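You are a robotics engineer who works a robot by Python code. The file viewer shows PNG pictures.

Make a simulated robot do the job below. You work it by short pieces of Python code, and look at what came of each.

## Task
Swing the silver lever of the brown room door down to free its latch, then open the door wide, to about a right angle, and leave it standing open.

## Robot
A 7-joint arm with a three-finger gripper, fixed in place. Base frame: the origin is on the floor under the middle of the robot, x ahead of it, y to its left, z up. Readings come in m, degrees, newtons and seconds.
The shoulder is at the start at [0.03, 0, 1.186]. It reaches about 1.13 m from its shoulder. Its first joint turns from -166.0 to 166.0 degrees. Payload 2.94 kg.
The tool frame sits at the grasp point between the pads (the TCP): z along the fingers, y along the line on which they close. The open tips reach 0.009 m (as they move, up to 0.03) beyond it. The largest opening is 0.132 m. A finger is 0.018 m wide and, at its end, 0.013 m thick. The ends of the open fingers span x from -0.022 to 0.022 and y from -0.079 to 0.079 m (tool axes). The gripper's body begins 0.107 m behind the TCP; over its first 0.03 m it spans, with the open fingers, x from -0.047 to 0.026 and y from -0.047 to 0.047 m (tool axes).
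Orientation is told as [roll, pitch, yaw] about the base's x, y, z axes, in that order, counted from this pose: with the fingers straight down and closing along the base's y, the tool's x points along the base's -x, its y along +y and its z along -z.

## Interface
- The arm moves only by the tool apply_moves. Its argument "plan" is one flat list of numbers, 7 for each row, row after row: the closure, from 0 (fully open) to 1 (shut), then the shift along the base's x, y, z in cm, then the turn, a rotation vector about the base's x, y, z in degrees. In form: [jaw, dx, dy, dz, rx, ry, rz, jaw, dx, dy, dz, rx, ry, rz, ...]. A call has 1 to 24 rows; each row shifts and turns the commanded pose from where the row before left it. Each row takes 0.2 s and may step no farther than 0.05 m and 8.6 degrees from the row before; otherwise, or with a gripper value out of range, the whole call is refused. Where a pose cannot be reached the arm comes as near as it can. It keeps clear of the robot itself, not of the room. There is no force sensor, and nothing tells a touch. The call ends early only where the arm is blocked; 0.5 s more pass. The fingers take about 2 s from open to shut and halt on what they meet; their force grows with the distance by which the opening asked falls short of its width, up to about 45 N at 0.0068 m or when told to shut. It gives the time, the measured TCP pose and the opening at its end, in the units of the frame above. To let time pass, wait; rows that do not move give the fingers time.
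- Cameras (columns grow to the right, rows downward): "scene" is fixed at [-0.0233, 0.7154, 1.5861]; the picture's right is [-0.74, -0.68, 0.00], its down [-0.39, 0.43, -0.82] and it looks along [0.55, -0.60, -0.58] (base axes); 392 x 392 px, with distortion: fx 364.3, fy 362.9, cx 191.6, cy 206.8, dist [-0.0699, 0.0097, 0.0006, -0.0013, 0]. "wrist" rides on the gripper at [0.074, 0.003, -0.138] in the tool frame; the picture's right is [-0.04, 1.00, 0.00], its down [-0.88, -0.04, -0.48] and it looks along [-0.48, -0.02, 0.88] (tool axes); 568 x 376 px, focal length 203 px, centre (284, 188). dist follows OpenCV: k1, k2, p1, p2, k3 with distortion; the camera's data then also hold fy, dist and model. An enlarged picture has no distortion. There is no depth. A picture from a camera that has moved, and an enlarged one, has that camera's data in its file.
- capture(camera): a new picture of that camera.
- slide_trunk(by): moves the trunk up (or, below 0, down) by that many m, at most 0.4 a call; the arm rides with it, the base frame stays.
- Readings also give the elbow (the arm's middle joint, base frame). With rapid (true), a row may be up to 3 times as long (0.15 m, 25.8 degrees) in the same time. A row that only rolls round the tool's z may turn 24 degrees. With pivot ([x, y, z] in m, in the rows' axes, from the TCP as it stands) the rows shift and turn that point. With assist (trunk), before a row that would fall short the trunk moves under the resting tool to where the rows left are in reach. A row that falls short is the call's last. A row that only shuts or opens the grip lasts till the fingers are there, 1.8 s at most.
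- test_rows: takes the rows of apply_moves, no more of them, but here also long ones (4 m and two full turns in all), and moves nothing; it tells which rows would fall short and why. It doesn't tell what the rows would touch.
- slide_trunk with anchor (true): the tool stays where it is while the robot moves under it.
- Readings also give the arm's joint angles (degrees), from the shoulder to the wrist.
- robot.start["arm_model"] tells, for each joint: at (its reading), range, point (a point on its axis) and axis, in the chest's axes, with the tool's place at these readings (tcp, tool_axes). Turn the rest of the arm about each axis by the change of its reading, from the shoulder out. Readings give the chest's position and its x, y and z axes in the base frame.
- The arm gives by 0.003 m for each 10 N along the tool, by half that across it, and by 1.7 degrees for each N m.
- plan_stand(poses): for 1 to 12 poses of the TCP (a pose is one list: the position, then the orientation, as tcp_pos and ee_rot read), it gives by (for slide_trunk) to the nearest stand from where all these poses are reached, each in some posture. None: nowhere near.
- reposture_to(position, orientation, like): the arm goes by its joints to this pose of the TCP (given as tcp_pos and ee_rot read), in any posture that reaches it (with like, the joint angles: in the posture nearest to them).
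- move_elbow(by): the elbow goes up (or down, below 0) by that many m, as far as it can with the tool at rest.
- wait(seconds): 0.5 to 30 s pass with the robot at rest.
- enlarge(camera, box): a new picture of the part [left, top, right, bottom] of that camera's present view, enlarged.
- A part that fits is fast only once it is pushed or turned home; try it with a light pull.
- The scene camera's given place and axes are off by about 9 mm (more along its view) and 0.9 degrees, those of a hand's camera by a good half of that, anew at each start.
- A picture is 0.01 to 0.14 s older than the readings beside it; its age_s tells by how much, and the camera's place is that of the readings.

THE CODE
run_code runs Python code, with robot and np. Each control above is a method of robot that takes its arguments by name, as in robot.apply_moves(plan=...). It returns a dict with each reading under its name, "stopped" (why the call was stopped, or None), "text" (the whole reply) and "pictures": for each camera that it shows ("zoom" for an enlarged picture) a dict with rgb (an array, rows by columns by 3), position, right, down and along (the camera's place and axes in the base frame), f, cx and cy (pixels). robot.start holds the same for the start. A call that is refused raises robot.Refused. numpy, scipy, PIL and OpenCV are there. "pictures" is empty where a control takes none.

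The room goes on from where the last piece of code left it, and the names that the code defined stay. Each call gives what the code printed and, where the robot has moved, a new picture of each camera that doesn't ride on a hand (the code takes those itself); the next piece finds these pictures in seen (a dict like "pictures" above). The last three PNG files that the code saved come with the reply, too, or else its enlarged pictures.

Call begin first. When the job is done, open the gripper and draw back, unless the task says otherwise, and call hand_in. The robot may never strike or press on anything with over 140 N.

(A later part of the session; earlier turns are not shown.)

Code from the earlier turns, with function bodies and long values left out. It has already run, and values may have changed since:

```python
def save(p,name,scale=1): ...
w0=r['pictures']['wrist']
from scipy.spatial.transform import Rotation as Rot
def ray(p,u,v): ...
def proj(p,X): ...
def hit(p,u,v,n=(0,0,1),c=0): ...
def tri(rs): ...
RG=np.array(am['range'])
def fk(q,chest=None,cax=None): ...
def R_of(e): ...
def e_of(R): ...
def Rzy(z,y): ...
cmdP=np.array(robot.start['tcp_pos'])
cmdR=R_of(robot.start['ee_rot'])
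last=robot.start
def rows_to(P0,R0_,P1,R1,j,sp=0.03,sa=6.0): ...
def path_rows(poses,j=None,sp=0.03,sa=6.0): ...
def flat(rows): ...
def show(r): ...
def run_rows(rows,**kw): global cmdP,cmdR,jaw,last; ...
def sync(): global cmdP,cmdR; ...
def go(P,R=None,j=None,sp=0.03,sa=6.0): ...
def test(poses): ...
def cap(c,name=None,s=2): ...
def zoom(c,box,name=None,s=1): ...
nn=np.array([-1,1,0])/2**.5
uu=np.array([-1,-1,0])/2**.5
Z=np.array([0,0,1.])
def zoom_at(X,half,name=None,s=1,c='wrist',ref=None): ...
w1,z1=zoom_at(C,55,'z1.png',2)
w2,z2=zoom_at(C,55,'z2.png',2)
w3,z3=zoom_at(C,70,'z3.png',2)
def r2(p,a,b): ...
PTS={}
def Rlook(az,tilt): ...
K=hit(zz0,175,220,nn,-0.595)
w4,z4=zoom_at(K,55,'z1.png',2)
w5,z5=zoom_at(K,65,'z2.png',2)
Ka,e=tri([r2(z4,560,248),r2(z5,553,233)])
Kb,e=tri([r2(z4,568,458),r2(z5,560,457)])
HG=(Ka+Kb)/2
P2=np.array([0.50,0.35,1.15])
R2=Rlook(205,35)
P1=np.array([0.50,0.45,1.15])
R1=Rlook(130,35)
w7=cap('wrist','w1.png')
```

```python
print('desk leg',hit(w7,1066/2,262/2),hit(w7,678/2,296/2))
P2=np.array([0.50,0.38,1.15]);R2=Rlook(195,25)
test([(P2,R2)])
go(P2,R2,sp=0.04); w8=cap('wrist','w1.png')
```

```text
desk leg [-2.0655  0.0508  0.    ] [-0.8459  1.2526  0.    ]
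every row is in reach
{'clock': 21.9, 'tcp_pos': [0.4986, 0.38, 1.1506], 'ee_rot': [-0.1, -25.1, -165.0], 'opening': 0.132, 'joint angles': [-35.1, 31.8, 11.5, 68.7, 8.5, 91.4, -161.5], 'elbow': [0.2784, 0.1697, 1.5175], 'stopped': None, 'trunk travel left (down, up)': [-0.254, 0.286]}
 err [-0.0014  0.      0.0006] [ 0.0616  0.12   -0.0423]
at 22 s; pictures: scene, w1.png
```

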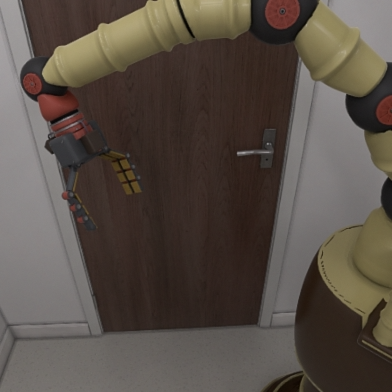

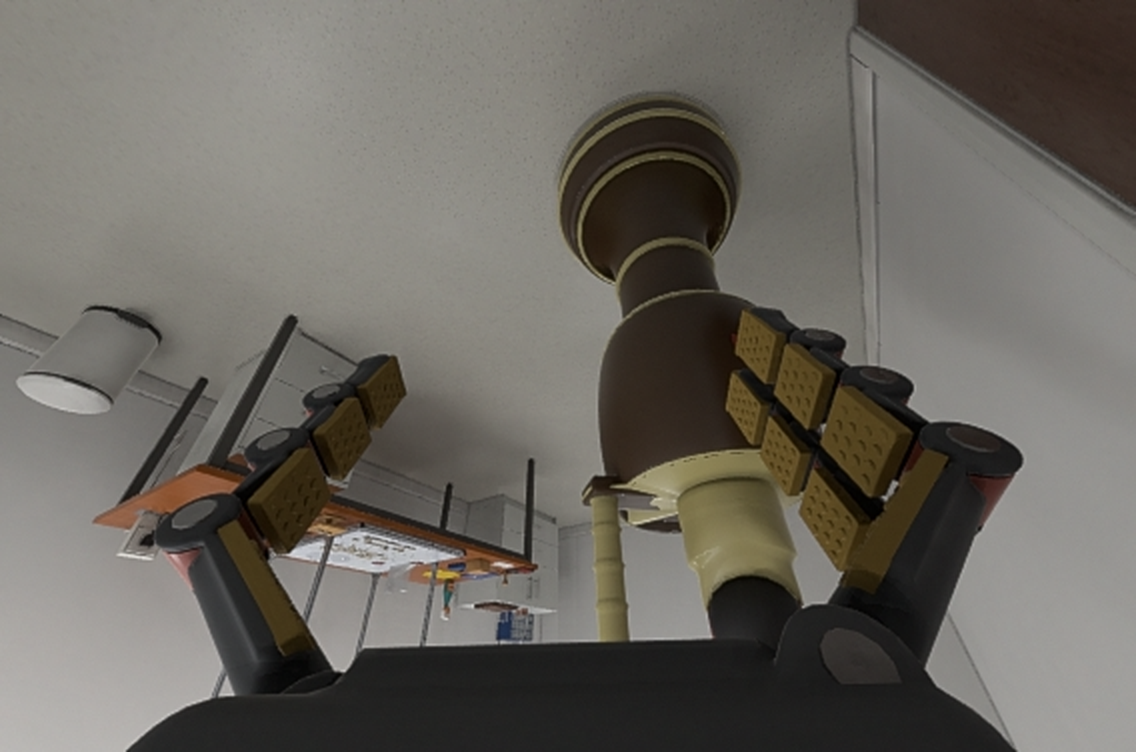

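```python
for uv in((660,95),(560,185),(740,170)): X=hit(w8,uv[0]/2,uv[1]/2);print(X,np.linalg.norm(X[:2]))
for p,a_,b_ in((z3,410,336),(z3,500,335),(z2,500,287),(z1,480,297)): X=hit(p,a_/2-.25,b_/2-.25,nn,-0.541);print(X,X@uu)
go(np.array([0.52,0.30,1.15]),Rlook(110,25),sp=0.04)
go(np.array([0.52,0.15,1.15]),Rlook(20,30),sp=0.04)
go(np.array([0.48,-0.05,1.10]),Rlook(-45,50),sp=0.04)
PV=nn*-0.541+uu*-0.170+Z*1.024
G0=PTS['kink']+0.45*(PTS['tip']-PTS['kink']);print(PV,G0)
def rotm(ax,deg): return Rot.from_rotvec(np.array(ax)*deg,degrees=True).as_matrix()
RG0=rotm(nn,8)@Rzy(-nn,Z)
print(RG0,(PTS['tip']-PTS['kink'])/0.0558)
def pose(phi,th,G=None,R=None):
    G=G0 if G is None else G;R=RG0 if R is None else R
    A=rotm(nn,phi);B=rotm(Z,-th)
    return HG+B@(PV+A@(G-PV)-HG),B@A@R
ps=[(G0+nn*0.10,RG0),pose(0,0),pose(20,0),pose(45,0),pose(45,5),pose(20,5),pose(0,5)]+[pose(0,t) for t in range(10,65,5)]
test(ps)
```

```text
[0.2632 0.0556 0.    ] 0.2690171568678645
[-0.035   0.2657  0.    ] 0.2679514727515672
[ 0.1287 -0.2654  0.    ] 0.2949527112485243
[ 0.5065 -0.2586  1.0221] -0.17527851274860692
[ 0.5227 -0.2424  1.0227] -0.19815517097938287
[ 0.5197 -0.2454  1.0232] -0.19396837814733728
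[ 0.5243 -0.2408  1.0236] -0.20041653020215353
{'clock': 25.9, 'tcp_pos': [0.5182, 0.2977, 1.1516], 'ee_rot': [-0.2, -25.0, 110.1], 'opening': 0.132, 'joint angles': [-20.0, 9.7, 19.4, 93.5, 29.2, 60.3, -105.5], 'elbow': [0.2028, 0.0641, 1.5859], 'stopped': None, 'trunk travel left (down, up)': [-0.254, 0.286]}
 err [-0.0018 -0.0023  0.0016] [ 0.0621 -0.1703  0.0155]
{'clock': 30.1, 'tcp_pos': [0.5172, 0.1472, 1.1514], 'ee_rot': [0.0, -30.2, 20.0], 'opening': 0.132, 'joint angles': [-15.6, -9.8, 17.8, 123.5, 7.1, 18.3, -10.5], 'elbow': [0.0638, 0.0105, 1.6264], 'stopped': None, 'trunk travel left (down, up)': [-0.254, 0.286]}
 err [-0.0028 -0.0028  0.0014] [ 0.0684 -0.1879  0.    ]
{'clock': 33.0, 'tcp_pos': [0.4776, -0.0544, 1.0998], 'ee_rot': [-0.3, -49.9, -44.9], 'opening': 0.132, 'joint angles': [-16.7, -39.3, 66.5, 109.2, -75.0, 44.2, 119.5], 'elbow': [0.0288, 0.0015, 1.5438], 'stopped': None, 'trunk travel left (down, up)': [-0.254, 0.286]}
 err [-0.0024 -0.0044 -0.0002] [-0.066   0.2072 -0.1296]
[ 0.5028 -0.2623  1.024 ] [ 0.5641 -0.2031  1.0217]
[[ 0.7002  0.0984  0.7071]
 [ 0.7002  0.0984 -0.7071]
 [-0.1392  0.9903  0.    ]] [ 0.7635  0.6302 -0.1425]
would fall short: row 1, 2, 3, 4, 5, 6, 7, 8, 9, 10, 11, 12, 13, 14, 15, 16, 17, 18 (row 1: joint 3, 7 at its end (1 is at the shoulder); short by 0.068 m and 53.0 degrees; no clear posture reaches the last pose from here; it does with the tool turned by [23.0, -6.0, 18.0] degrees about the base axes; with assist the robot looks for a place from which the rows are in reach)
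at 33 s; pictures: scene
```

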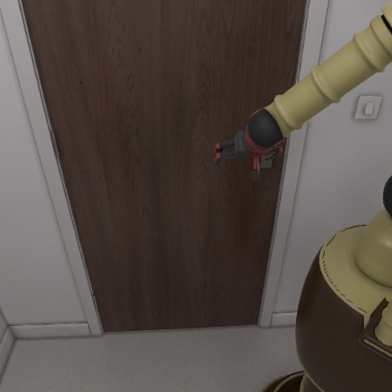

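```python
SH=np.array([0.0295,0.0,1.1855])
def r2d(a,v): c,s=np.cos(a),np.sin(a);return np.array([c*v[0]+s*v[1],-s*v[0]+c*v[1]])
L1=np.array([0,.2236]);L2=np.array([.0416,.2236]);L3=np.array([-.0416,.4127])
def ik(P,R,dz=0.0,step=3):
    W=P-0.268*R[:,2]-SH-Z*dz;az=np.arctan2(W[1],W[0]);r=np.hypot(W[0],W[1]);out=[]
    for psi in np.radians(np.arange(-60,260,step)):
        E=np.array([r,W[2]])-r2d(psi,L3);d=np.linalg.norm(E);l1,l2=L1[1],np.linalg.norm(L2)
        c=(d*d-l1*l1-l2*l2)/(2*l1*l2)
        if abs(c)>1: continue
        for sg in(1,-1):
            b=sg*np.arccos(c);q3=b-np.arctan2(L2[0],L2[1])
            v=L1+r2d(q3,L2);q2=np.arctan2(E[0],E[1])-np.arctan2(v[0],v[1]);q4=psi-q2-q3
            Rf=rotm(Z,np.degrees(az))@rotm([0,1,0],np.degrees(psi))
            M=Rf.T@R
            q5,q6,q7=Rot.from_matrix(M).as_euler('ZYZ',degrees=True)
            for f in(0,1):
                w=np.array([q5,q6,q7]) if f==0 else np.array([q5+180,-q6,q7+180])
                w=(w+180)%360-180
                q=np.array([-np.degrees(az),np.degrees(q2),np.degrees(q3),np.degrees(q4),*w])
                m=min((q-RG[:,0]).min(),(RG[:,1]-q).min())
                if m>0: out.append((m,q))
    return out
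s=ik(np.array(last['tcp_pos']),R_of(last['ee_rot']),0.004,1);print(min(s,key=lambda x:np.abs(x[1]-last['joint angles']).max()),last['joint angles'])
import warnings;warnings.filterwarnings('ignore')
def RGf(al,up):
    z=-nn*np.cos(np.radians(al))-Z*np.sin(np.radians(al))
    return rotm(nn,8)@Rzy(z,Z*up)
for up in(1,-1):
  for al in(0,20,35):
    for dz in(0,0.14,0.28):
        R=RGf(al,up);ps=[(G0-R[:,2]*0.08,R)]+[pose(p,t,R=R) for p,t in((0,0),(45,0),(0,15),(0,30),(0,45),(0,55))]
        o=[]
        for P_,R_ in ps:
            s=[x for x in ik(P_,R_,dz,4) if x[1][5]>0]
            s2=[x for x in ik(P_,R_,dz,4) if x[1][5]<0]
            f=lambda s:('%2d'%max(x[0] for x in s)) if s else '--'
            o.append(f(s)+'/'+f(s2))
        print(up,al,dz,o)
```

```text
(np.float64(27.68764468400552), array([-16.7217, -39.2066,  67.3124, 107.8942, -74.3499,  44.5463,
       118.7654])) [-16.7, -39.3, 66.5, 109.2, -75.0, 44.2, 119.5]
1 0 0 ['25/25', '26/27', '23/24', '25/25', '20/20', '--/--', '--/--']
1 0 0.14 ['18/18', '22/22', '18/18', '24/24', '22/22', ' 2/ 2', '--/--']
1 0 0.28 ['17/17', '21/21', '18/18', '24/24', '25/25', ' 2/ 2', '--/--']
1 20 0 ['31/31', '35/39', '27/38', '39/39', '33/33', '14/14', '--/--']
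1 20 0.14 ['37/37', '29/40', '33/35', '41/41', '40/39', '21/16', ' 0/ 0']
1 20 0.28 ['36/37', '28/39', '33/35', '44/44', '42/40', '24/16', ' 0/ 0']
1 35 0 ['32/37', '37/37', '15/44', '36/36', '42/31', '25/12', '10/ 3']
1 35 0.14 ['34/34', '34/44', '23/46', '38/38', '48/36', '35/12', '18/ 3']
1 35 0.28 ['35/40', '29/51', '27/45', '44/44', '55/40', '39/12', '22/ 3']
-1 0 0 ['25/25', '26/27', '23/24', '25/25', '20/20', '--/--', '--/--']
-1 0 0.14 ['18/18', '22/22', '18/18', '24/24', '22/22', ' 2/ 2', '--/--']
-1 0 0.28 ['17/17', '21/21', '18/18', '24/24', '25/25', ' 2/ 2', '--/--']
-1 20 0 ['31/31', '35/39', '38/27', '39/39', '33/33', '14/14', '--/--']
-1 20 0.14 ['37/37', '29/40', '35/33', '41/41', '40/39', '21/16', ' 0/ 0']
-1 20 0.28 ['36/37', '28/39', '35/33', '44/44', '42/40', '24/16', ' 0/ 0']
-1 35 0 ['37/32', '37/37', '44/15', '36/36', '42/31', '25/12', '10/ 3']
-1 35 0.14 ['34/34', '34/44', '46/23', '38/38', '48/36', '35/12', '18/ 3']
-1 35 0.28 ['35/40', '29/51', '45/27', '44/44', '55/40', '39/12', '22/ 3']
at 33 s; pictures: none, as the robot has not moved
```

```python
r=robot.slide_trunk(by=0.10,anchor=True);last=r;show(r);print(cmdP)
RG0=RGf(30,-1)
Ppre=G0-RG0[:,2]*0.09
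ps=[(Ppre,RG0),pose(0,0),pose(20,0),pose(45,0),pose(45,5),pose(20,5),pose(0,5)]+[pose(0,t) for t in range(10,45,5)]
test(ps)
```

```text
{'clock': 35.5, 'tcp_pos': [0.4776, -0.0546, 1.0973], 'ee_rot': [-0.4, -50.0, -44.6], 'opening': 0.132, 'joint angles': [-16.6, -35.6, 68.1, 109.3, -80.7, 43.1, 127.1], 'elbow': [0.0561, 0.0083, 1.5701], 'stopped': None, 'trunk travel left (down, up)': [-0.287, 0.253]}
[ 0.48 -0.05  1.1 ]
every row is in reach
at 36 s; pictures: scene
```

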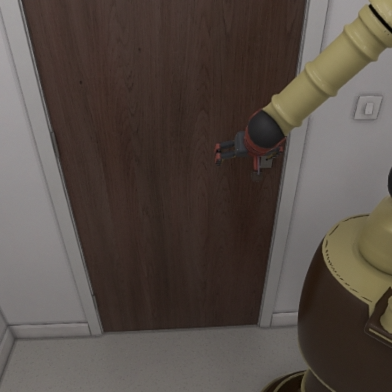

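```python
print(r['text'])
go(Ppre,RG0,j=0.55,sp=0.02,sa=6)
w9=cap('wrist','w.png');print(proj(w9,G0)*2,proj(w9,PTS['kink'])*2,proj(w9,PTS['tip'])*2,proj(w9,PTS['key'])*2,proj(w9,last['tcp_pos'])*2)
zoom('scene',[200,95,320,215],'z.png',2);
```

```text
clock: 35.5
tcp_pos: [0.4776, -0.0546, 1.0973]
ee_rot: [-0.4, -50.0, -44.6]
opening: 0.132
joint angles: [-16.6, -35.6, 68.1, 109.3, -80.7, 43.1, 127.1]
elbow: [0.0561, 0.0083, 1.5701]
out of reach, approached as far as the arm can: row 1
trunk travel left (down, up): [-0.287, 0.253]
chest position: [0.0032, 0.0025, 1.2221]
chest axes: [[1.0, 0.0, -0.0021], [0.0, 1.0, -0.0011], [0.0021, 0.0011, 1.0]]
{'clock': 39.4, 'tcp_pos': [0.512, -0.1475, 1.0652], 'ee_rot': [-59.9, 8.4, 44.9], 'opening': 0.0594, 'joint angles': [-5.1, -14.3, 60.2, 111.8, -111.1, 49.6, 56.5], 'elbow': [0.1668, 0.014, 1.5651], 'stopped': None, 'trunk travel left (down, up)': [-0.287, 0.253]}
 err [-0.0014 -0.0039 -0.0011] [-0.2125  0.353  -0.1143]
[564.5133 311.2258] [564.5955 268.863 ] [564.4248 356.7994] [608.7497 159.7098] [564.4189 377.0542]
at 39 s; pictures: scene, w.png, z.png
```

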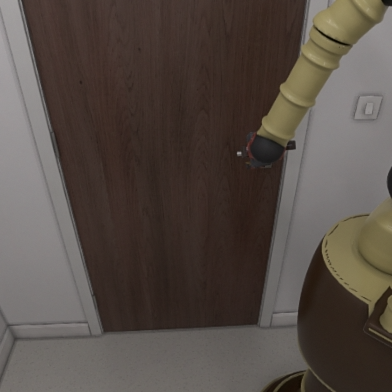

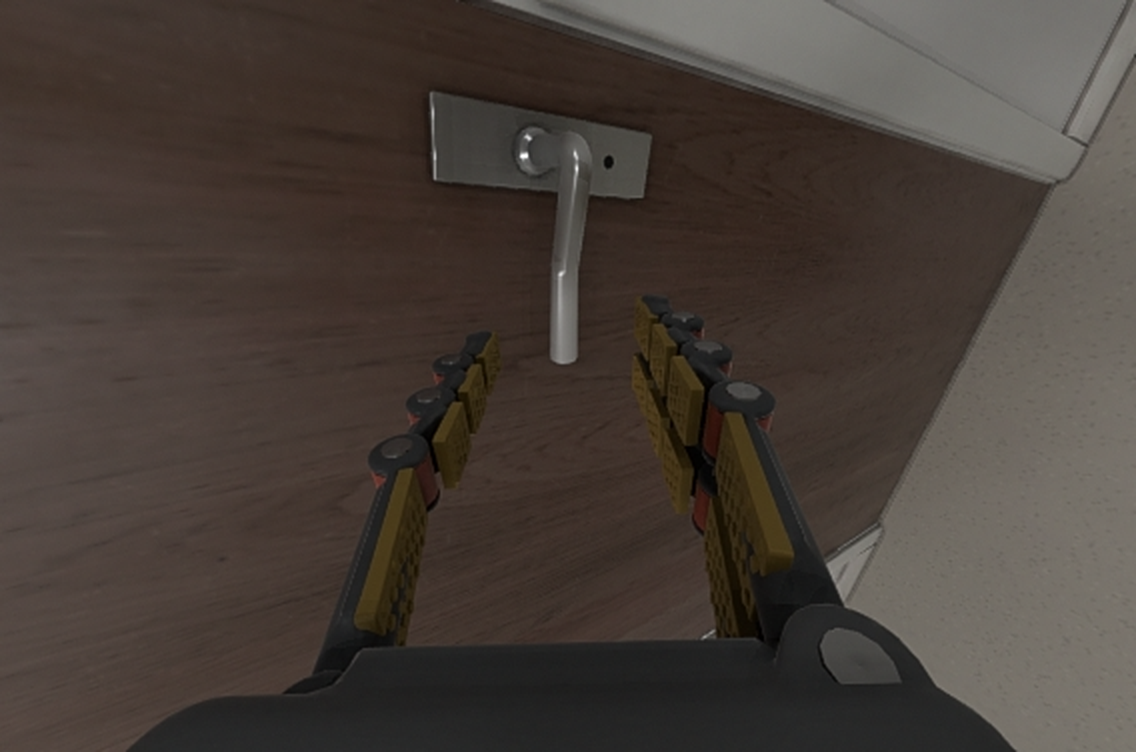

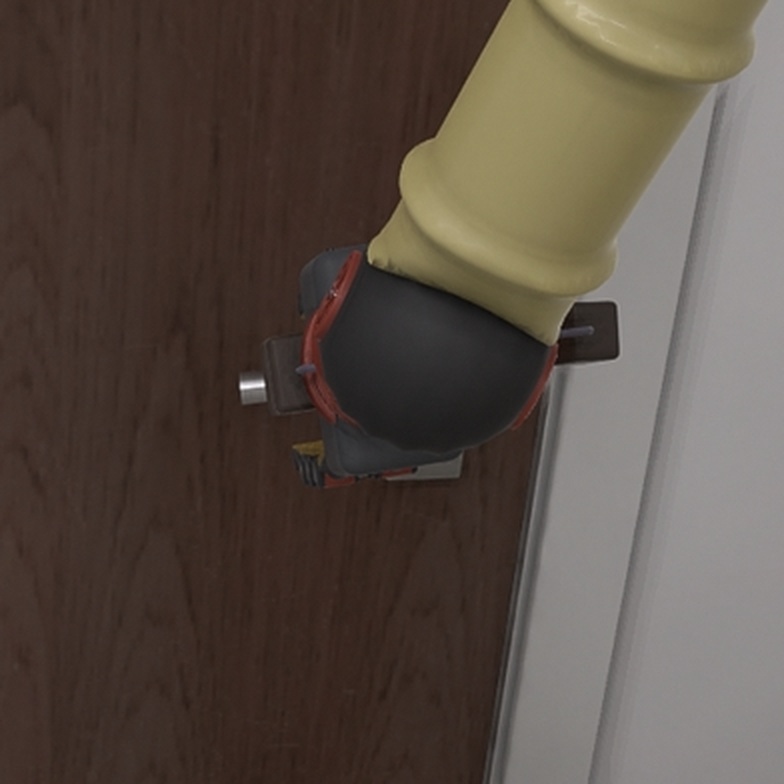

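```python
cmdP=np.array(last['tcp_pos'])
go(G0,RG0,sp=0.012)
w10=cap('wrist','w.png');print(proj(w10,G0)*2,proj(w10,PTS['kink'])*2,proj(w10,PTS['tip'])*2,proj(w10,last['tcp_pos'])*2)
zoom('wrist',[200,110,370,270],'z.png',2);
```

```text
{'clock': 41.8, 'tcp_pos': [0.5627, -0.2034, 1.0198], 'ee_rot': [-59.9, 8.4, 45.2], 'opening': 0.0594, 'joint angles': [4.0, -5.5, 64.6, 99.8, -121.9, 47.1, 59.9], 'elbow': [0.2199, -0.0117, 1.525], 'stopped': None, 'trunk travel left (down, up)': [-0.287, 0.253]}
 err [-0.0014 -0.0003 -0.0019] [-0.2135  0.3525  0.1857]
[560.4283 379.4193] [560.1955 319.9324] [560.6628 439.3201] [566.0977 376.7033]
at 42 s; pictures: scene, w.png, z.png
```

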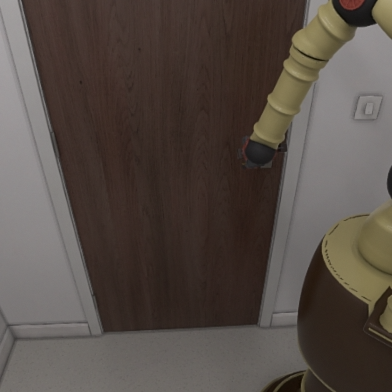

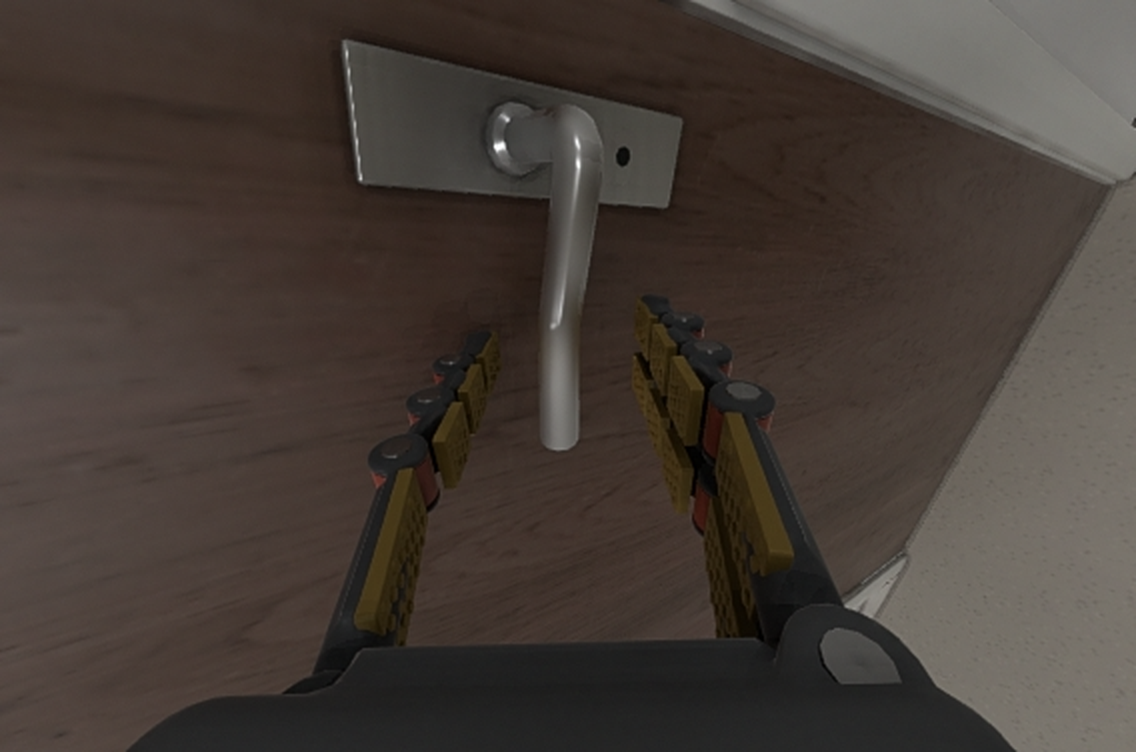

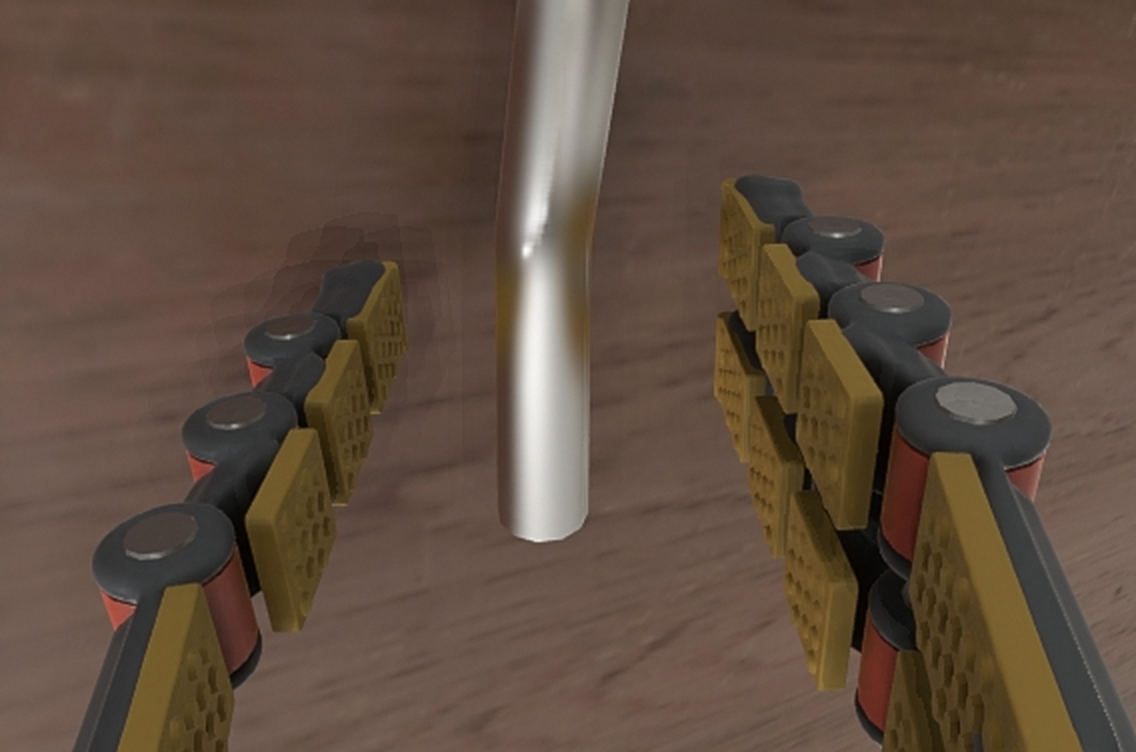

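```python
cmdP=np.array(last['tcp_pos'])
go(G0-RG0[:,1]*0.0005,RG0)
r=run_rows([[1,0,0,0,0,0,0]]*2)
w11=cap('wrist','w.png');zoom('wrist',[200,110,370,270],'z.png',2);
```

```text
{'clock': 42.6, 'tcp_pos': [0.5654, -0.2019, 1.0227], 'ee_rot': [-59.9, 8.4, 45.2], 'opening': 0.0594, 'joint angles': [3.9, -5.5, 64.2, 99.7, -121.6, 46.9, 59.4], 'elbow': [0.2209, -0.0123, 1.5268], 'stopped': None, 'trunk travel left (down, up)': [-0.287, 0.253]}
 err [0.0011 0.0014 0.0005] [-0.2135  0.3525  0.1857]
{'clock': 44.3, 'tcp_pos': [0.5655, -0.2032, 1.0206], 'ee_rot': [-59.9, 6.9, 44.3], 'opening': 0.0156, 'joint angles': [3.9, -5.8, 64.7, 99.5, -121.6, 46.8, 61.0], 'elbow': [0.2212, -0.0116, 1.5277], 'stopped': None, 'trunk travel left (down, up)': [-0.287, 0.253]}
 err [ 0.0012  0.0001 -0.0016] [ 0.8436 -0.7129 -0.7129]
at 44 s; pictures: scene, w.png, z.png
```

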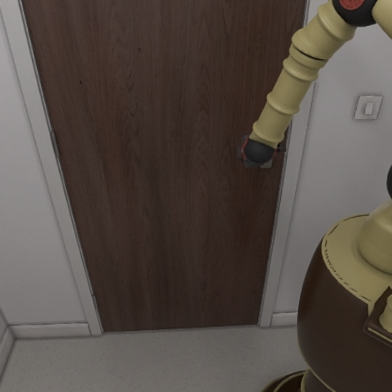

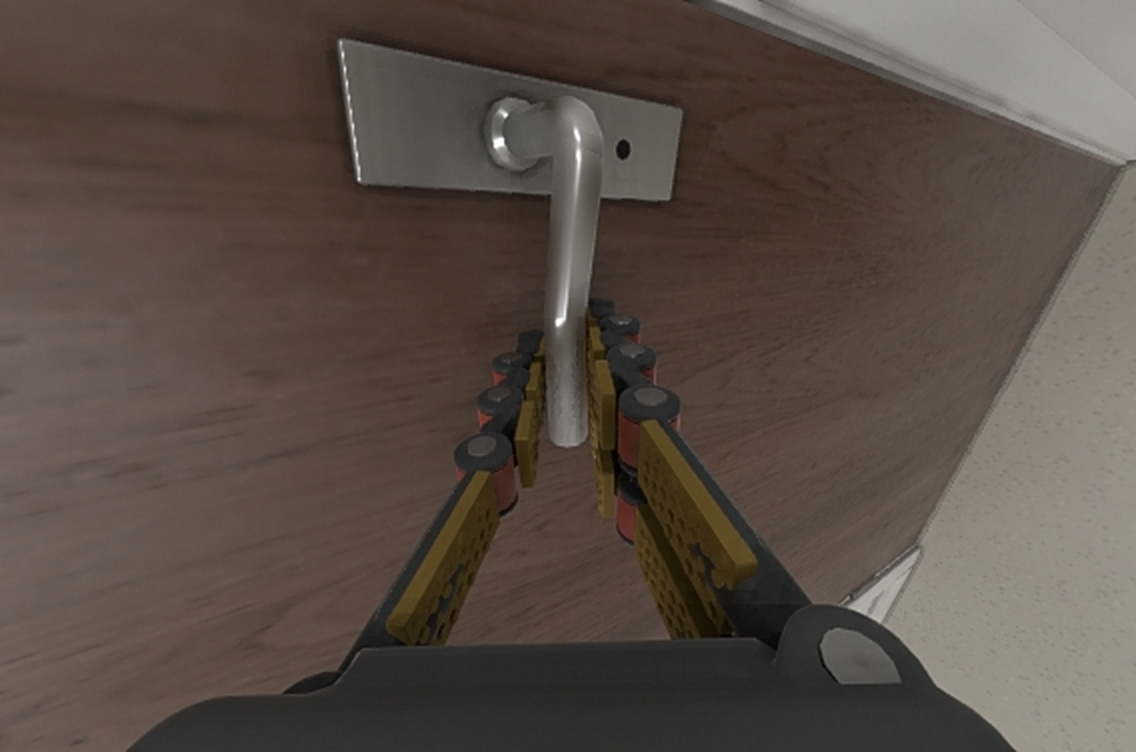

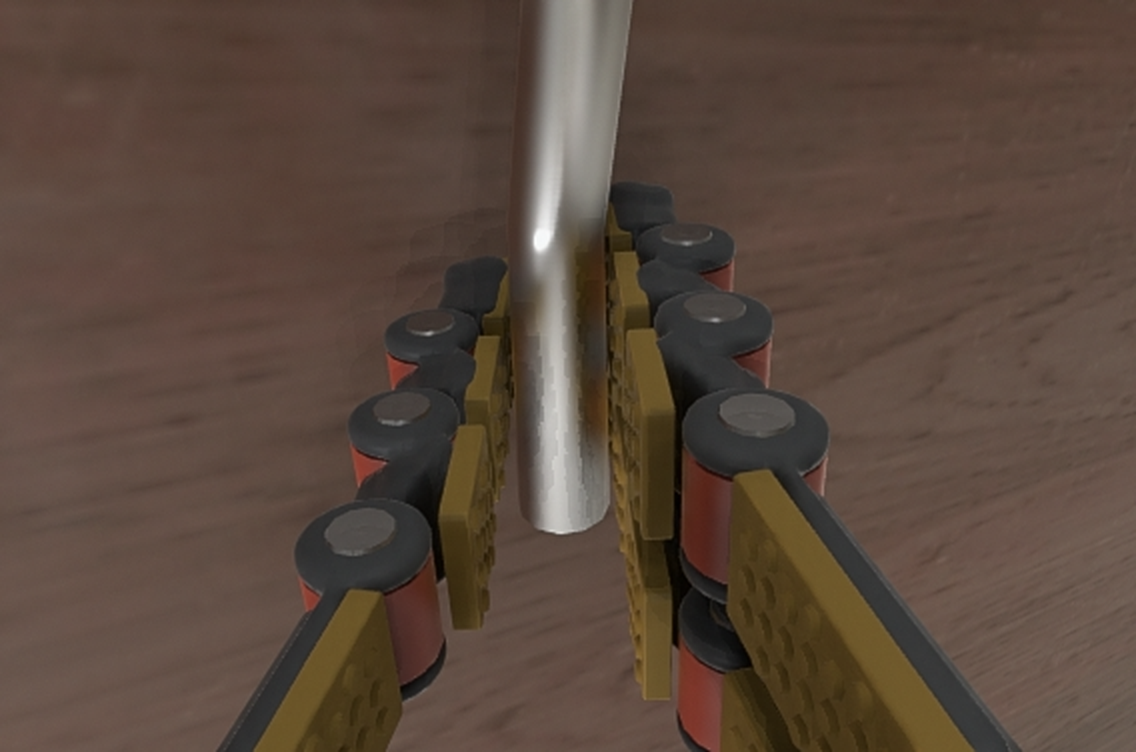

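```python
Gc=cmdP.copy();Rc=cmdR.copy();PV[2]=1.0225
phi=0;th=0
def meas():
    P=np.array(last['tcp_pos']);B=rotm(Z,th);p=HG+B@(P-HG)-PV
    g=Gc-PV
    a=np.degrees(np.arctan2(-p[2],-p@uu)-np.arctan2(-g[2],-g@uu))
    print('  cmd phi',phi,'th',th,'| meas phi %.1f'%a,'radius %.4f'%np.hypot(p[2],p@uu),'n %.4f'%(p@nn))
def arc(p1,t1,dp=3.0,dt=0.6):
    global phi,th
    k=max(1,int(np.ceil(max(abs(p1-phi)/dp,abs(t1-th)/dt))))
    ps=[pose(phi+(p1-phi)*i/k,th+(t1-th)*i/k,Gc,Rc) for i in range(1,k+1)]
    r=run_rows(path_rows(ps,sp=0.045,sa=8));phi,th=p1,t1;meas();return r
for p in(10,20,28): arc(p,0)
cap('wrist','w.png');zoom('scene',[200,95,320,215],'z.png',2);
```

```text
{'clock': 45.5, 'tcp_pos': [0.5636, -0.2042, 1.0066], 'ee_rot': [-60.1, 17.1, 44.2], 'opening': 0.0156, 'joint angles': [1.6, 0.2, 62.6, 97.8, -115.3, 51.7, 50.9], 'elbow': [0.2498, -0.0071, 1.5121], 'stopped': None, 'trunk travel left (down, up)': [-0.287, 0.253]}
 err [ 0.0002  0.     -0.0008] [ 0.5641 -0.7078 -0.7698]
  cmd phi 10 th 0 | meas phi 10.5 radius 0.0856 n -0.0019
{'clock': 46.6, 'tcp_pos': [0.562, -0.2063, 0.993], 'ee_rot': [-60.4, 26.8, 44.2], 'opening': 0.0156, 'joint angles': [-0.2, 5.8, 61.0, 95.8, -110.6, 56.4, 41.9], 'elbow': [0.2747, -0.0004, 1.494], 'stopped': None, 'trunk travel left (down, up)': [-0.287, 0.253]}
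 err [ 0.0014  0.0007 -0.    ] [ 0.5897 -1.1038 -0.6159]
  cmd phi 20 th 0 | meas phi 19.7 radius 0.0867 n -0.0023
{'clock': 47.7, 'tcp_pos': [0.5595, -0.2091, 0.9818], 'ee_rot': [-60.4, 34.5, 44.3], 'opening': 0.0156, 'joint angles': [-1.2, 9.8, 60.2, 94.3, -107.8, 60.2, 35.6], 'elbow': [0.2934, 0.0067, 1.4832], 'stopped': None, 'trunk travel left (down, up)': [-0.287, 0.253]}
 err [ 0.0023  0.0013 -0.0004] [ 0.8218 -1.2967 -0.4691]
  cmd phi 28 th 0 | meas phi 27.4 radius 0.0878 n -0.0025
at 48 s; pictures: scene, w.png, z.png
```

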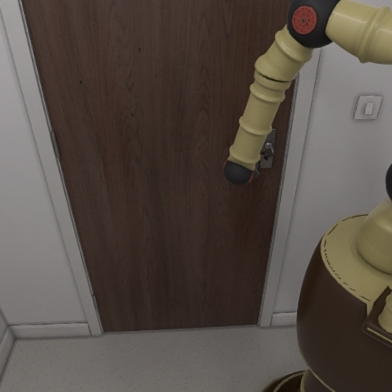

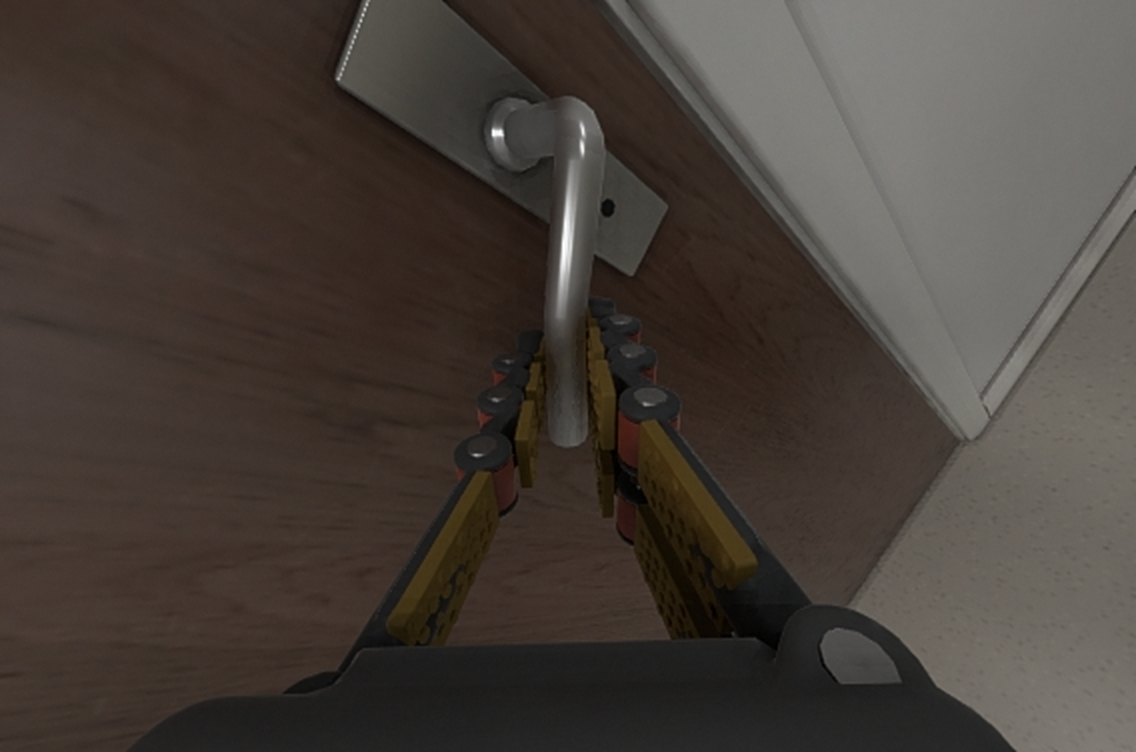

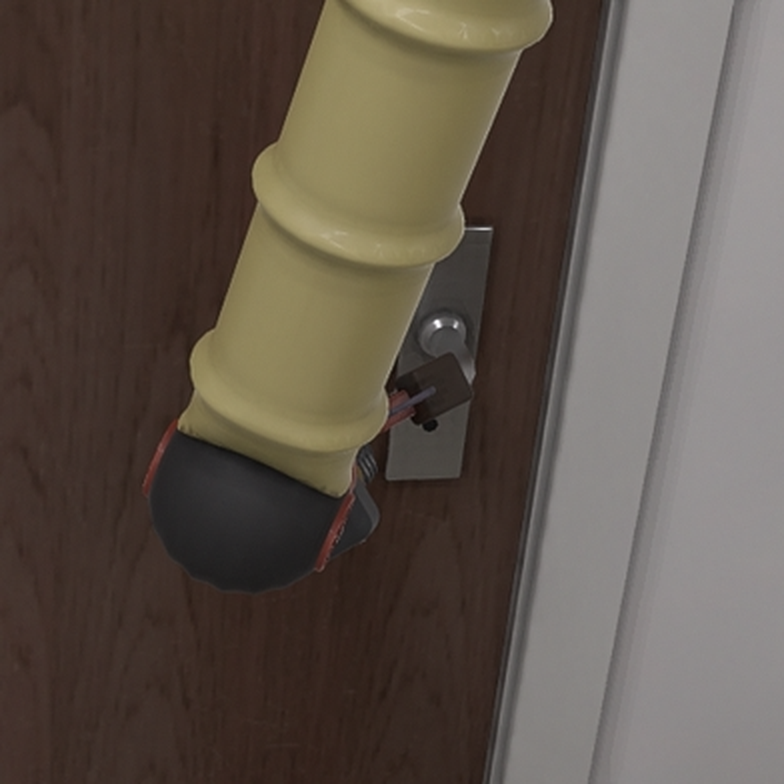

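```python
def mphi():
    P=np.array(last['tcp_pos']);B=rotm(Z,th);p=HG+B@(P-HG)-PV;g=Gc-PV
    return np.degrees(np.arctan2(-p[2],-p@uu)-np.arctan2(-g[2],-g@uu))
for p in(31,34,37,40,43):
    r=arc(p,0,dp=1.5)
    if r['stopped'] or p-mphi()>2.3: break
cap('wrist','w.png');
```

```text
{'clock': 48.4, 'tcp_pos': [0.5579, -0.2108, 0.978], 'ee_rot': [-60.3, 37.8, 44.1], 'opening': 0.0156, 'joint angles': [-1.6, 11.5, 59.8, 93.6, -106.8, 61.9, 33.1], 'elbow': [0.3012, 0.0063, 1.4734], 'stopped': None, 'trunk travel left (down, up)': [-0.287, 0.253]}
 err [ 0.0023  0.0012 -0.0003] [ 0.6743 -1.0201 -0.7136]
  cmd phi 31 th 0 | meas phi 30.3 radius 0.0876 n -0.0026
{'clock': 49.1, 'tcp_pos': [0.5563, -0.2126, 0.9742], 'ee_rot': [-60.5, 40.6, 44.0], 'opening': 0.0156, 'joint angles': [-1.8, 13.1, 59.6, 93.0, -106.0, 63.4, 30.9], 'elbow': [0.3043, 0.0106, 1.4677], 'stopped': None, 'trunk travel left (down, up)': [-0.287, 0.253]}
 err [ 0.0024  0.0011 -0.0003] [ 0.7133 -1.2618 -0.6699]
  cmd phi 34 th 0 | meas phi 33.3 radius 0.0876 n -0.0027
{'clock': 49.7, 'tcp_pos': [0.5547, -0.2154, 0.9704], 'ee_rot': [-60.5, 43.8, 44.1], 'opening': 0.0156, 'joint angles': [-2.2, 14.8, 59.3, 92.2, -105.2, 65.1, 28.4], 'elbow': [0.312, 0.0095, 1.4607], 'stopped': None, 'trunk travel left (down, up)': [-0.287, 0.253]}
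 err [ 0.0026  0.0001 -0.0005] [ 0.5872 -1.1058 -0.5501]
  cmd phi 37 th 0 | meas phi 36.5 radius 0.0872 n -0.0035
{'clock': 50.6, 'tcp_pos': [0.5519, -0.2154, 0.9673], 'ee_rot': [-60.9, 46.6, 43.9], 'opening': 0.0156, 'joint angles': [-2.3, 16.2, 59.2, 91.6, -104.9, 66.7, 26.7], 'elbow': [0.3179, 0.0107, 1.4534], 'stopped': None, 'trunk travel left (down, up)': [-0.287, 0.253]}
 err [ 0.0018  0.0021 -0.0001] [ 0.5447 -1.4268 -0.4385]
  cmd phi 40 th 0 | meas phi 38.9 radius 0.0875 n -0.0016
{'clock': 51.3, 'tcp_pos': [0.5517, -0.2156, 0.9672], 'ee_rot': [-61.5, 48.5, 43.8], 'opening': 0.0167, 'joint angles': [-2.4, 17.1, 59.2, 91.2, -105.0, 67.9, 25.4], 'elbow': [0.3231, 0.0169, 1.4495], 'stopped': None, 'trunk travel left (down, up)': [-0.287, 0.253]}
 err [0.0037 0.004  0.0031] [ 1.0565 -2.4642 -0.0548]
  cmd phi 43 th 0 | meas phi 39.0 radius 0.0874 n -0.0016
at 51 s; pictures: scene, w.png
```

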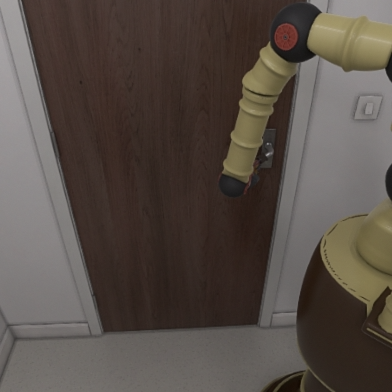

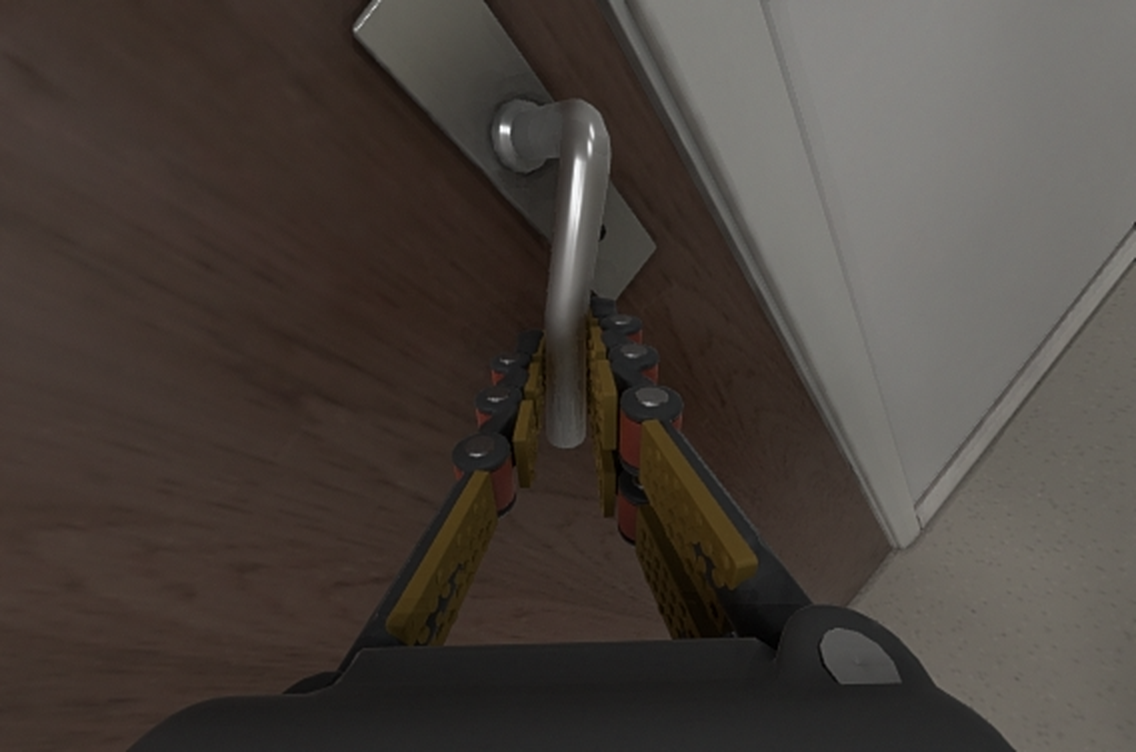

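```python
arc(39.5,0,dp=2)
arc(39.5,1.0,dt=0.25)
cap('wrist','w.png');
```

```text
{'clock': 51.9, 'tcp_pos': [0.5518, -0.2156, 0.9676], 'ee_rot': [-60.8, 46.7, 43.8], 'opening': 0.0153, 'joint angles': [-2.4, 16.4, 59.1, 91.4, -104.4, 66.7, 26.4], 'elbow': [0.3194, 0.0117, 1.4588], 'stopped': None, 'trunk travel left (down, up)': [-0.287, 0.253]}
 err [ 0.0014  0.0016 -0.0004] [ 0.1706 -0.9526 -0.6139]
  cmd phi 39.5 th 0 | meas phi 38.8 radius 0.0872 n -0.0016
{'clock': 53.0, 'tcp_pos': [0.5459, -0.2075, 0.9692], 'ee_rot': [-61.0, 46.4, 42.7], 'opening': 0.0153, 'joint angles': [-3.7, 16.0, 59.3, 92.0, -102.5, 67.2, 27.0], 'elbow': [0.3173, 0.0197, 1.4561], 'stopped': None, 'trunk travel left (down, up)': [-0.287, 0.253]}
 err [0.0028 0.0009 0.0012] [ 0.2587 -1.2685 -0.5692]
  cmd phi 39.5 th 1.0 | meas phi 37.8 radius 0.0866 n -0.0031
at 53 s; pictures: scene, w.png
```

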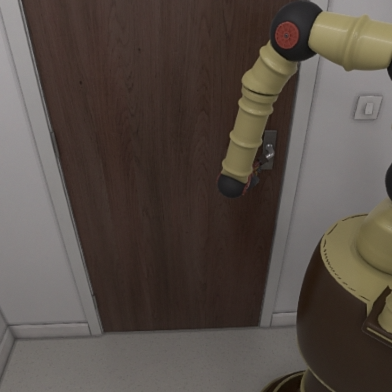

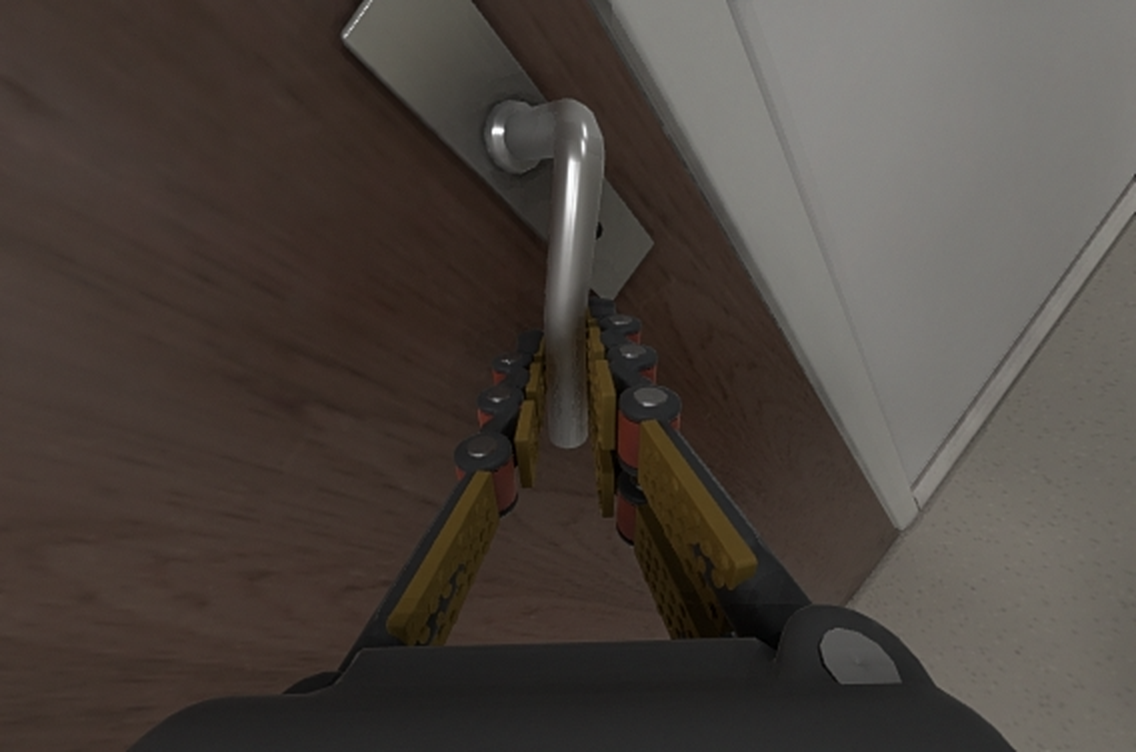

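```python
arc(39.5,3,dt=0.3)
arc(39.5,7,dt=0.4)
cap('wrist','w.png');zoom('scene',[200,95,320,215],'z.png',2);
```

```text
{'clock': 54.8, 'tcp_pos': [0.5319, -0.1897, 0.9673], 'ee_rot': [-61.0, 46.5, 40.7], 'opening': 0.0153, 'joint angles': [-6.6, 15.9, 59.2, 92.7, -97.9, 68.4, 27.3], 'elbow': [0.3195, 0.0323, 1.4546], 'stopped': None, 'trunk travel left (down, up)': [-0.287, 0.253]}
 err [ 0.003   0.0008 -0.0007] [ 0.1487 -1.2012 -0.5686]
  cmd phi 39.5 th 3 | meas phi 38.7 radius 0.0879 n -0.0032
{'clock': 57.2, 'tcp_pos': [0.5046, -0.1527, 0.9678], 'ee_rot': [-60.9, 46.6, 36.5], 'opening': 0.0153, 'joint angles': [-12.5, 16.2, 58.6, 93.2, -88.1, 70.4, 27.4], 'elbow': [0.3133, 0.0639, 1.4551], 'stopped': None, 'trunk travel left (down, up)': [-0.287, 0.253]}
 err [ 0.0022  0.0006 -0.0002] [ 0.0566 -1.0876 -0.8412]
  cmd phi 39.5 th 7 | meas phi 38.7 radius 0.0871 n -0.0027
at 57 s; pictures: scene, w.png, z.png
```

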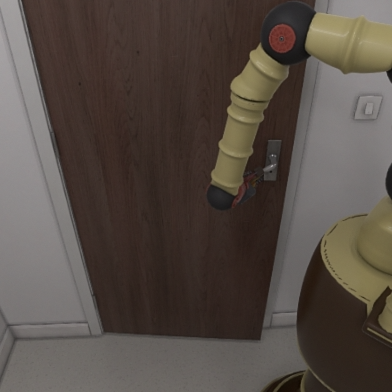

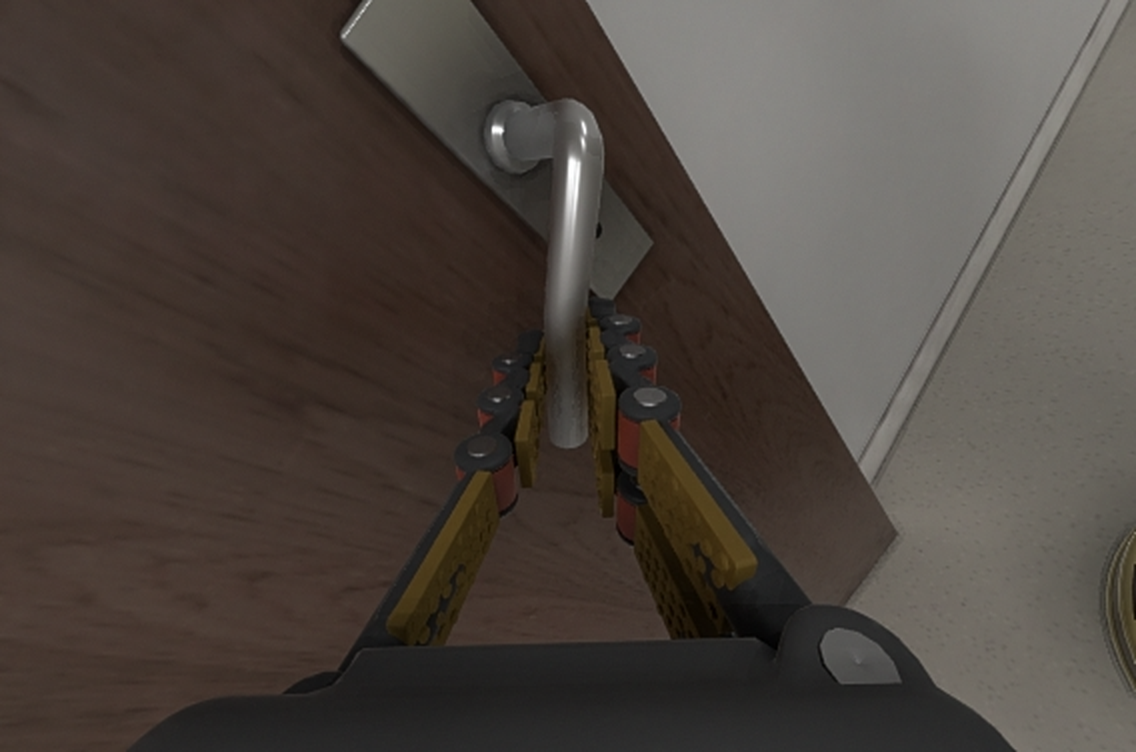

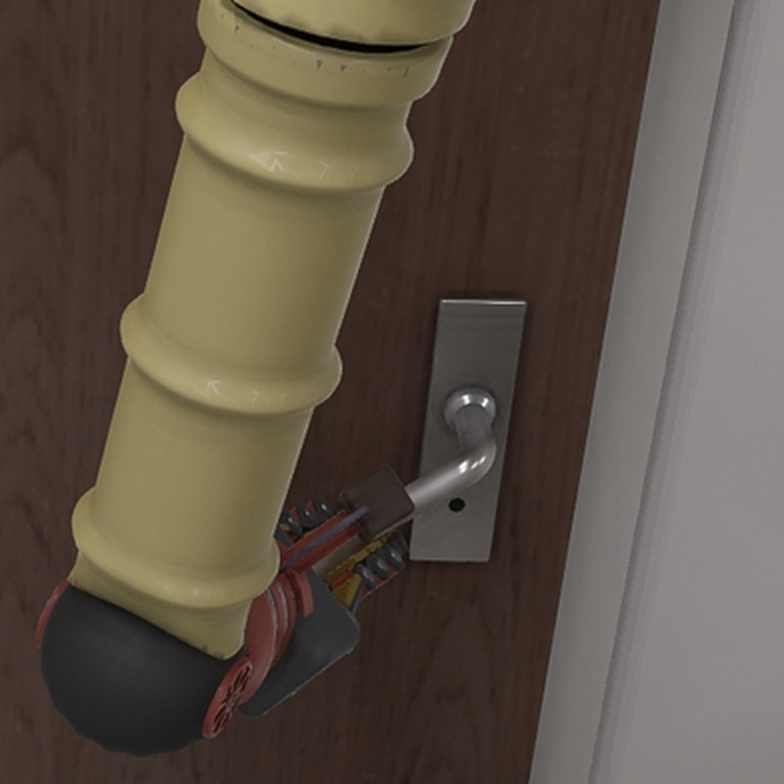

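```python
def door_d(X,t):
    p=rotm(Z,t)@(np.array(X)-HG);a=p@uu;b=p@nn
    da=max(0-a,a-0.783,0);db=max(b+0.007,-0.052-b,0)
    return np.hypot(da,db)
def clear(r=None,t=None,q=None):
    r=last if r is None else r;t=th if t is None else t
    pts,_=fk(r['joint angles'] if q is None else q,r['chest position'],r['chest axes'])
    o=[]
    for i in range(1,7):
        o.append(min(door_d(pts[i]+(pts[i+1]-pts[i])*s,t) for s in np.linspace(0,1,15)))
    return np.round(o,3)
arc(1.5,7,dp=3);print(clear())
arc(1.5,15,dt=0.5);print(clear())
arc(1.5,22,dt=0.5);print(clear())
cap('wrist','w.png');
```

```text
{'clock': 60.1, 'tcp_pos': [0.519, -0.1413, 1.02], 'ee_rot': [-60.0, 8.0, 37.2], 'opening': 0.0153, 'joint angles': [-8.5, -6.9, 64.6, 102.6, -102.0, 54.2, 58.7], 'elbow': [0.2116, 0.0248, 1.5316], 'stopped': None, 'trunk travel left (down, up)': [-0.287, 0.253]}
 err [ 0.0012 -0.0001  0.0001] [ 0.9152 -1.1884 -0.8   ]
  cmd phi 1.5 th 7 | meas phi 1.4 radius 0.0861 n -0.0026
[0.494 0.38  0.338 0.292 0.232 0.06 ]
{'clock': 63.7, 'tcp_pos': [0.4745, -0.0643, 1.0198], 'ee_rot': [-60.3, 8.4, 29.1], 'opening': 0.0153, 'joint angles': [-23.1, -2.8, 61.9, 102.1, -81.0, 62.0, 59.3], 'elbow': [0.217, 0.0784, 1.5327], 'stopped': None, 'trunk travel left (down, up)': [-0.287, 0.253]}
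 err [ 0.     -0.0004 -0.0001] [ 0.2847 -1.1031 -0.8533]
  cmd phi 1.5 th 15 | meas phi 1.6 radius 0.0851 n -0.0022
[0.394 0.312 0.302 0.291 0.231 0.059]
{'clock': 66.9, 'tcp_pos': [0.4465, 0.008, 1.0189], 'ee_rot': [-60.2, 8.3, 22.1], 'opening': 0.0153, 'joint angles': [-33.7, 1.9, 58.9, 98.1, -64.3, 68.1, 58.8], 'elbow': [0.2145, 0.1219, 1.5246], 'stopped': None, 'trunk travel left (down, up)': [-0.292, 0.248]}
 err [ 0.0008 -0.0002 -0.001 ] [ 0.2777 -1.184  -0.869 ]
  cmd phi 1.5 th 22 | meas phi 2.2 radius 0.0861 n -0.0023
[0.314 0.254 0.256 0.272 0.23  0.058]
at 67 s; pictures: scene, w.png
```

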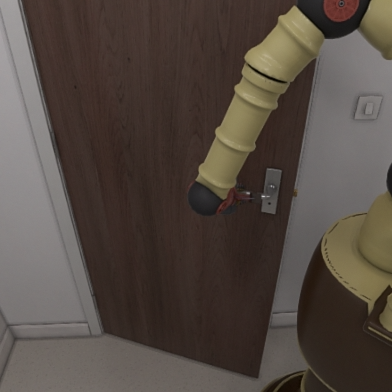

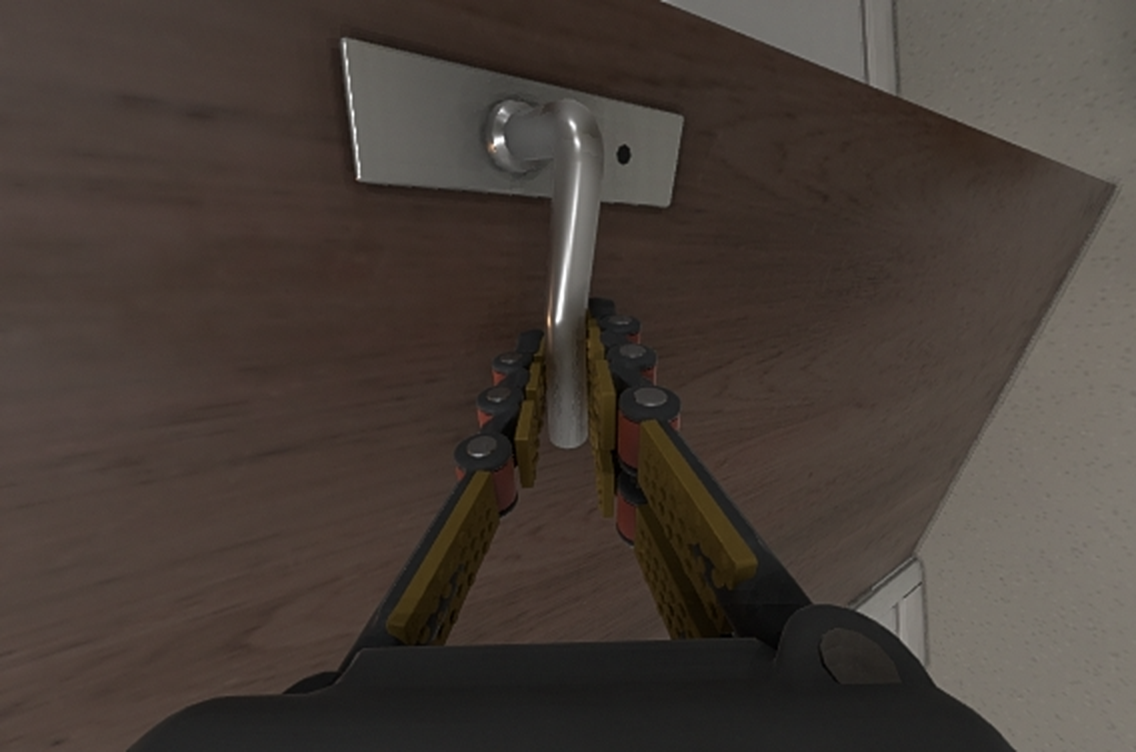

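```python
arc(1.5,29,dt=0.45);print(clear())
cap('wrist','w.png');zoom('scene',[200,272,320,392],'z.png',2);
```

```text
{'clock': 70.5, 'tcp_pos': [0.4271, 0.0828, 1.0197], 'ee_rot': [-60.2, 8.6, 15.2], 'opening': 0.0153, 'joint angles': [-41.4, 8.9, 55.2, 90.7, -50.5, 75.2, 58.1], 'elbow': [0.2202, 0.1656, 1.5107], 'stopped': None, 'trunk travel left (down, up)': [-0.292, 0.248]}
 err [ 0.0013 -0.0004 -0.0002] [ 0.0518 -0.92   -0.7685]
  cmd phi 1.5 th 29 | meas phi 1.6 radius 0.0864 n -0.0025
[0.246 0.19  0.2   0.239 0.229 0.057]
at 70 s; pictures: scene, w.png, z.png
```

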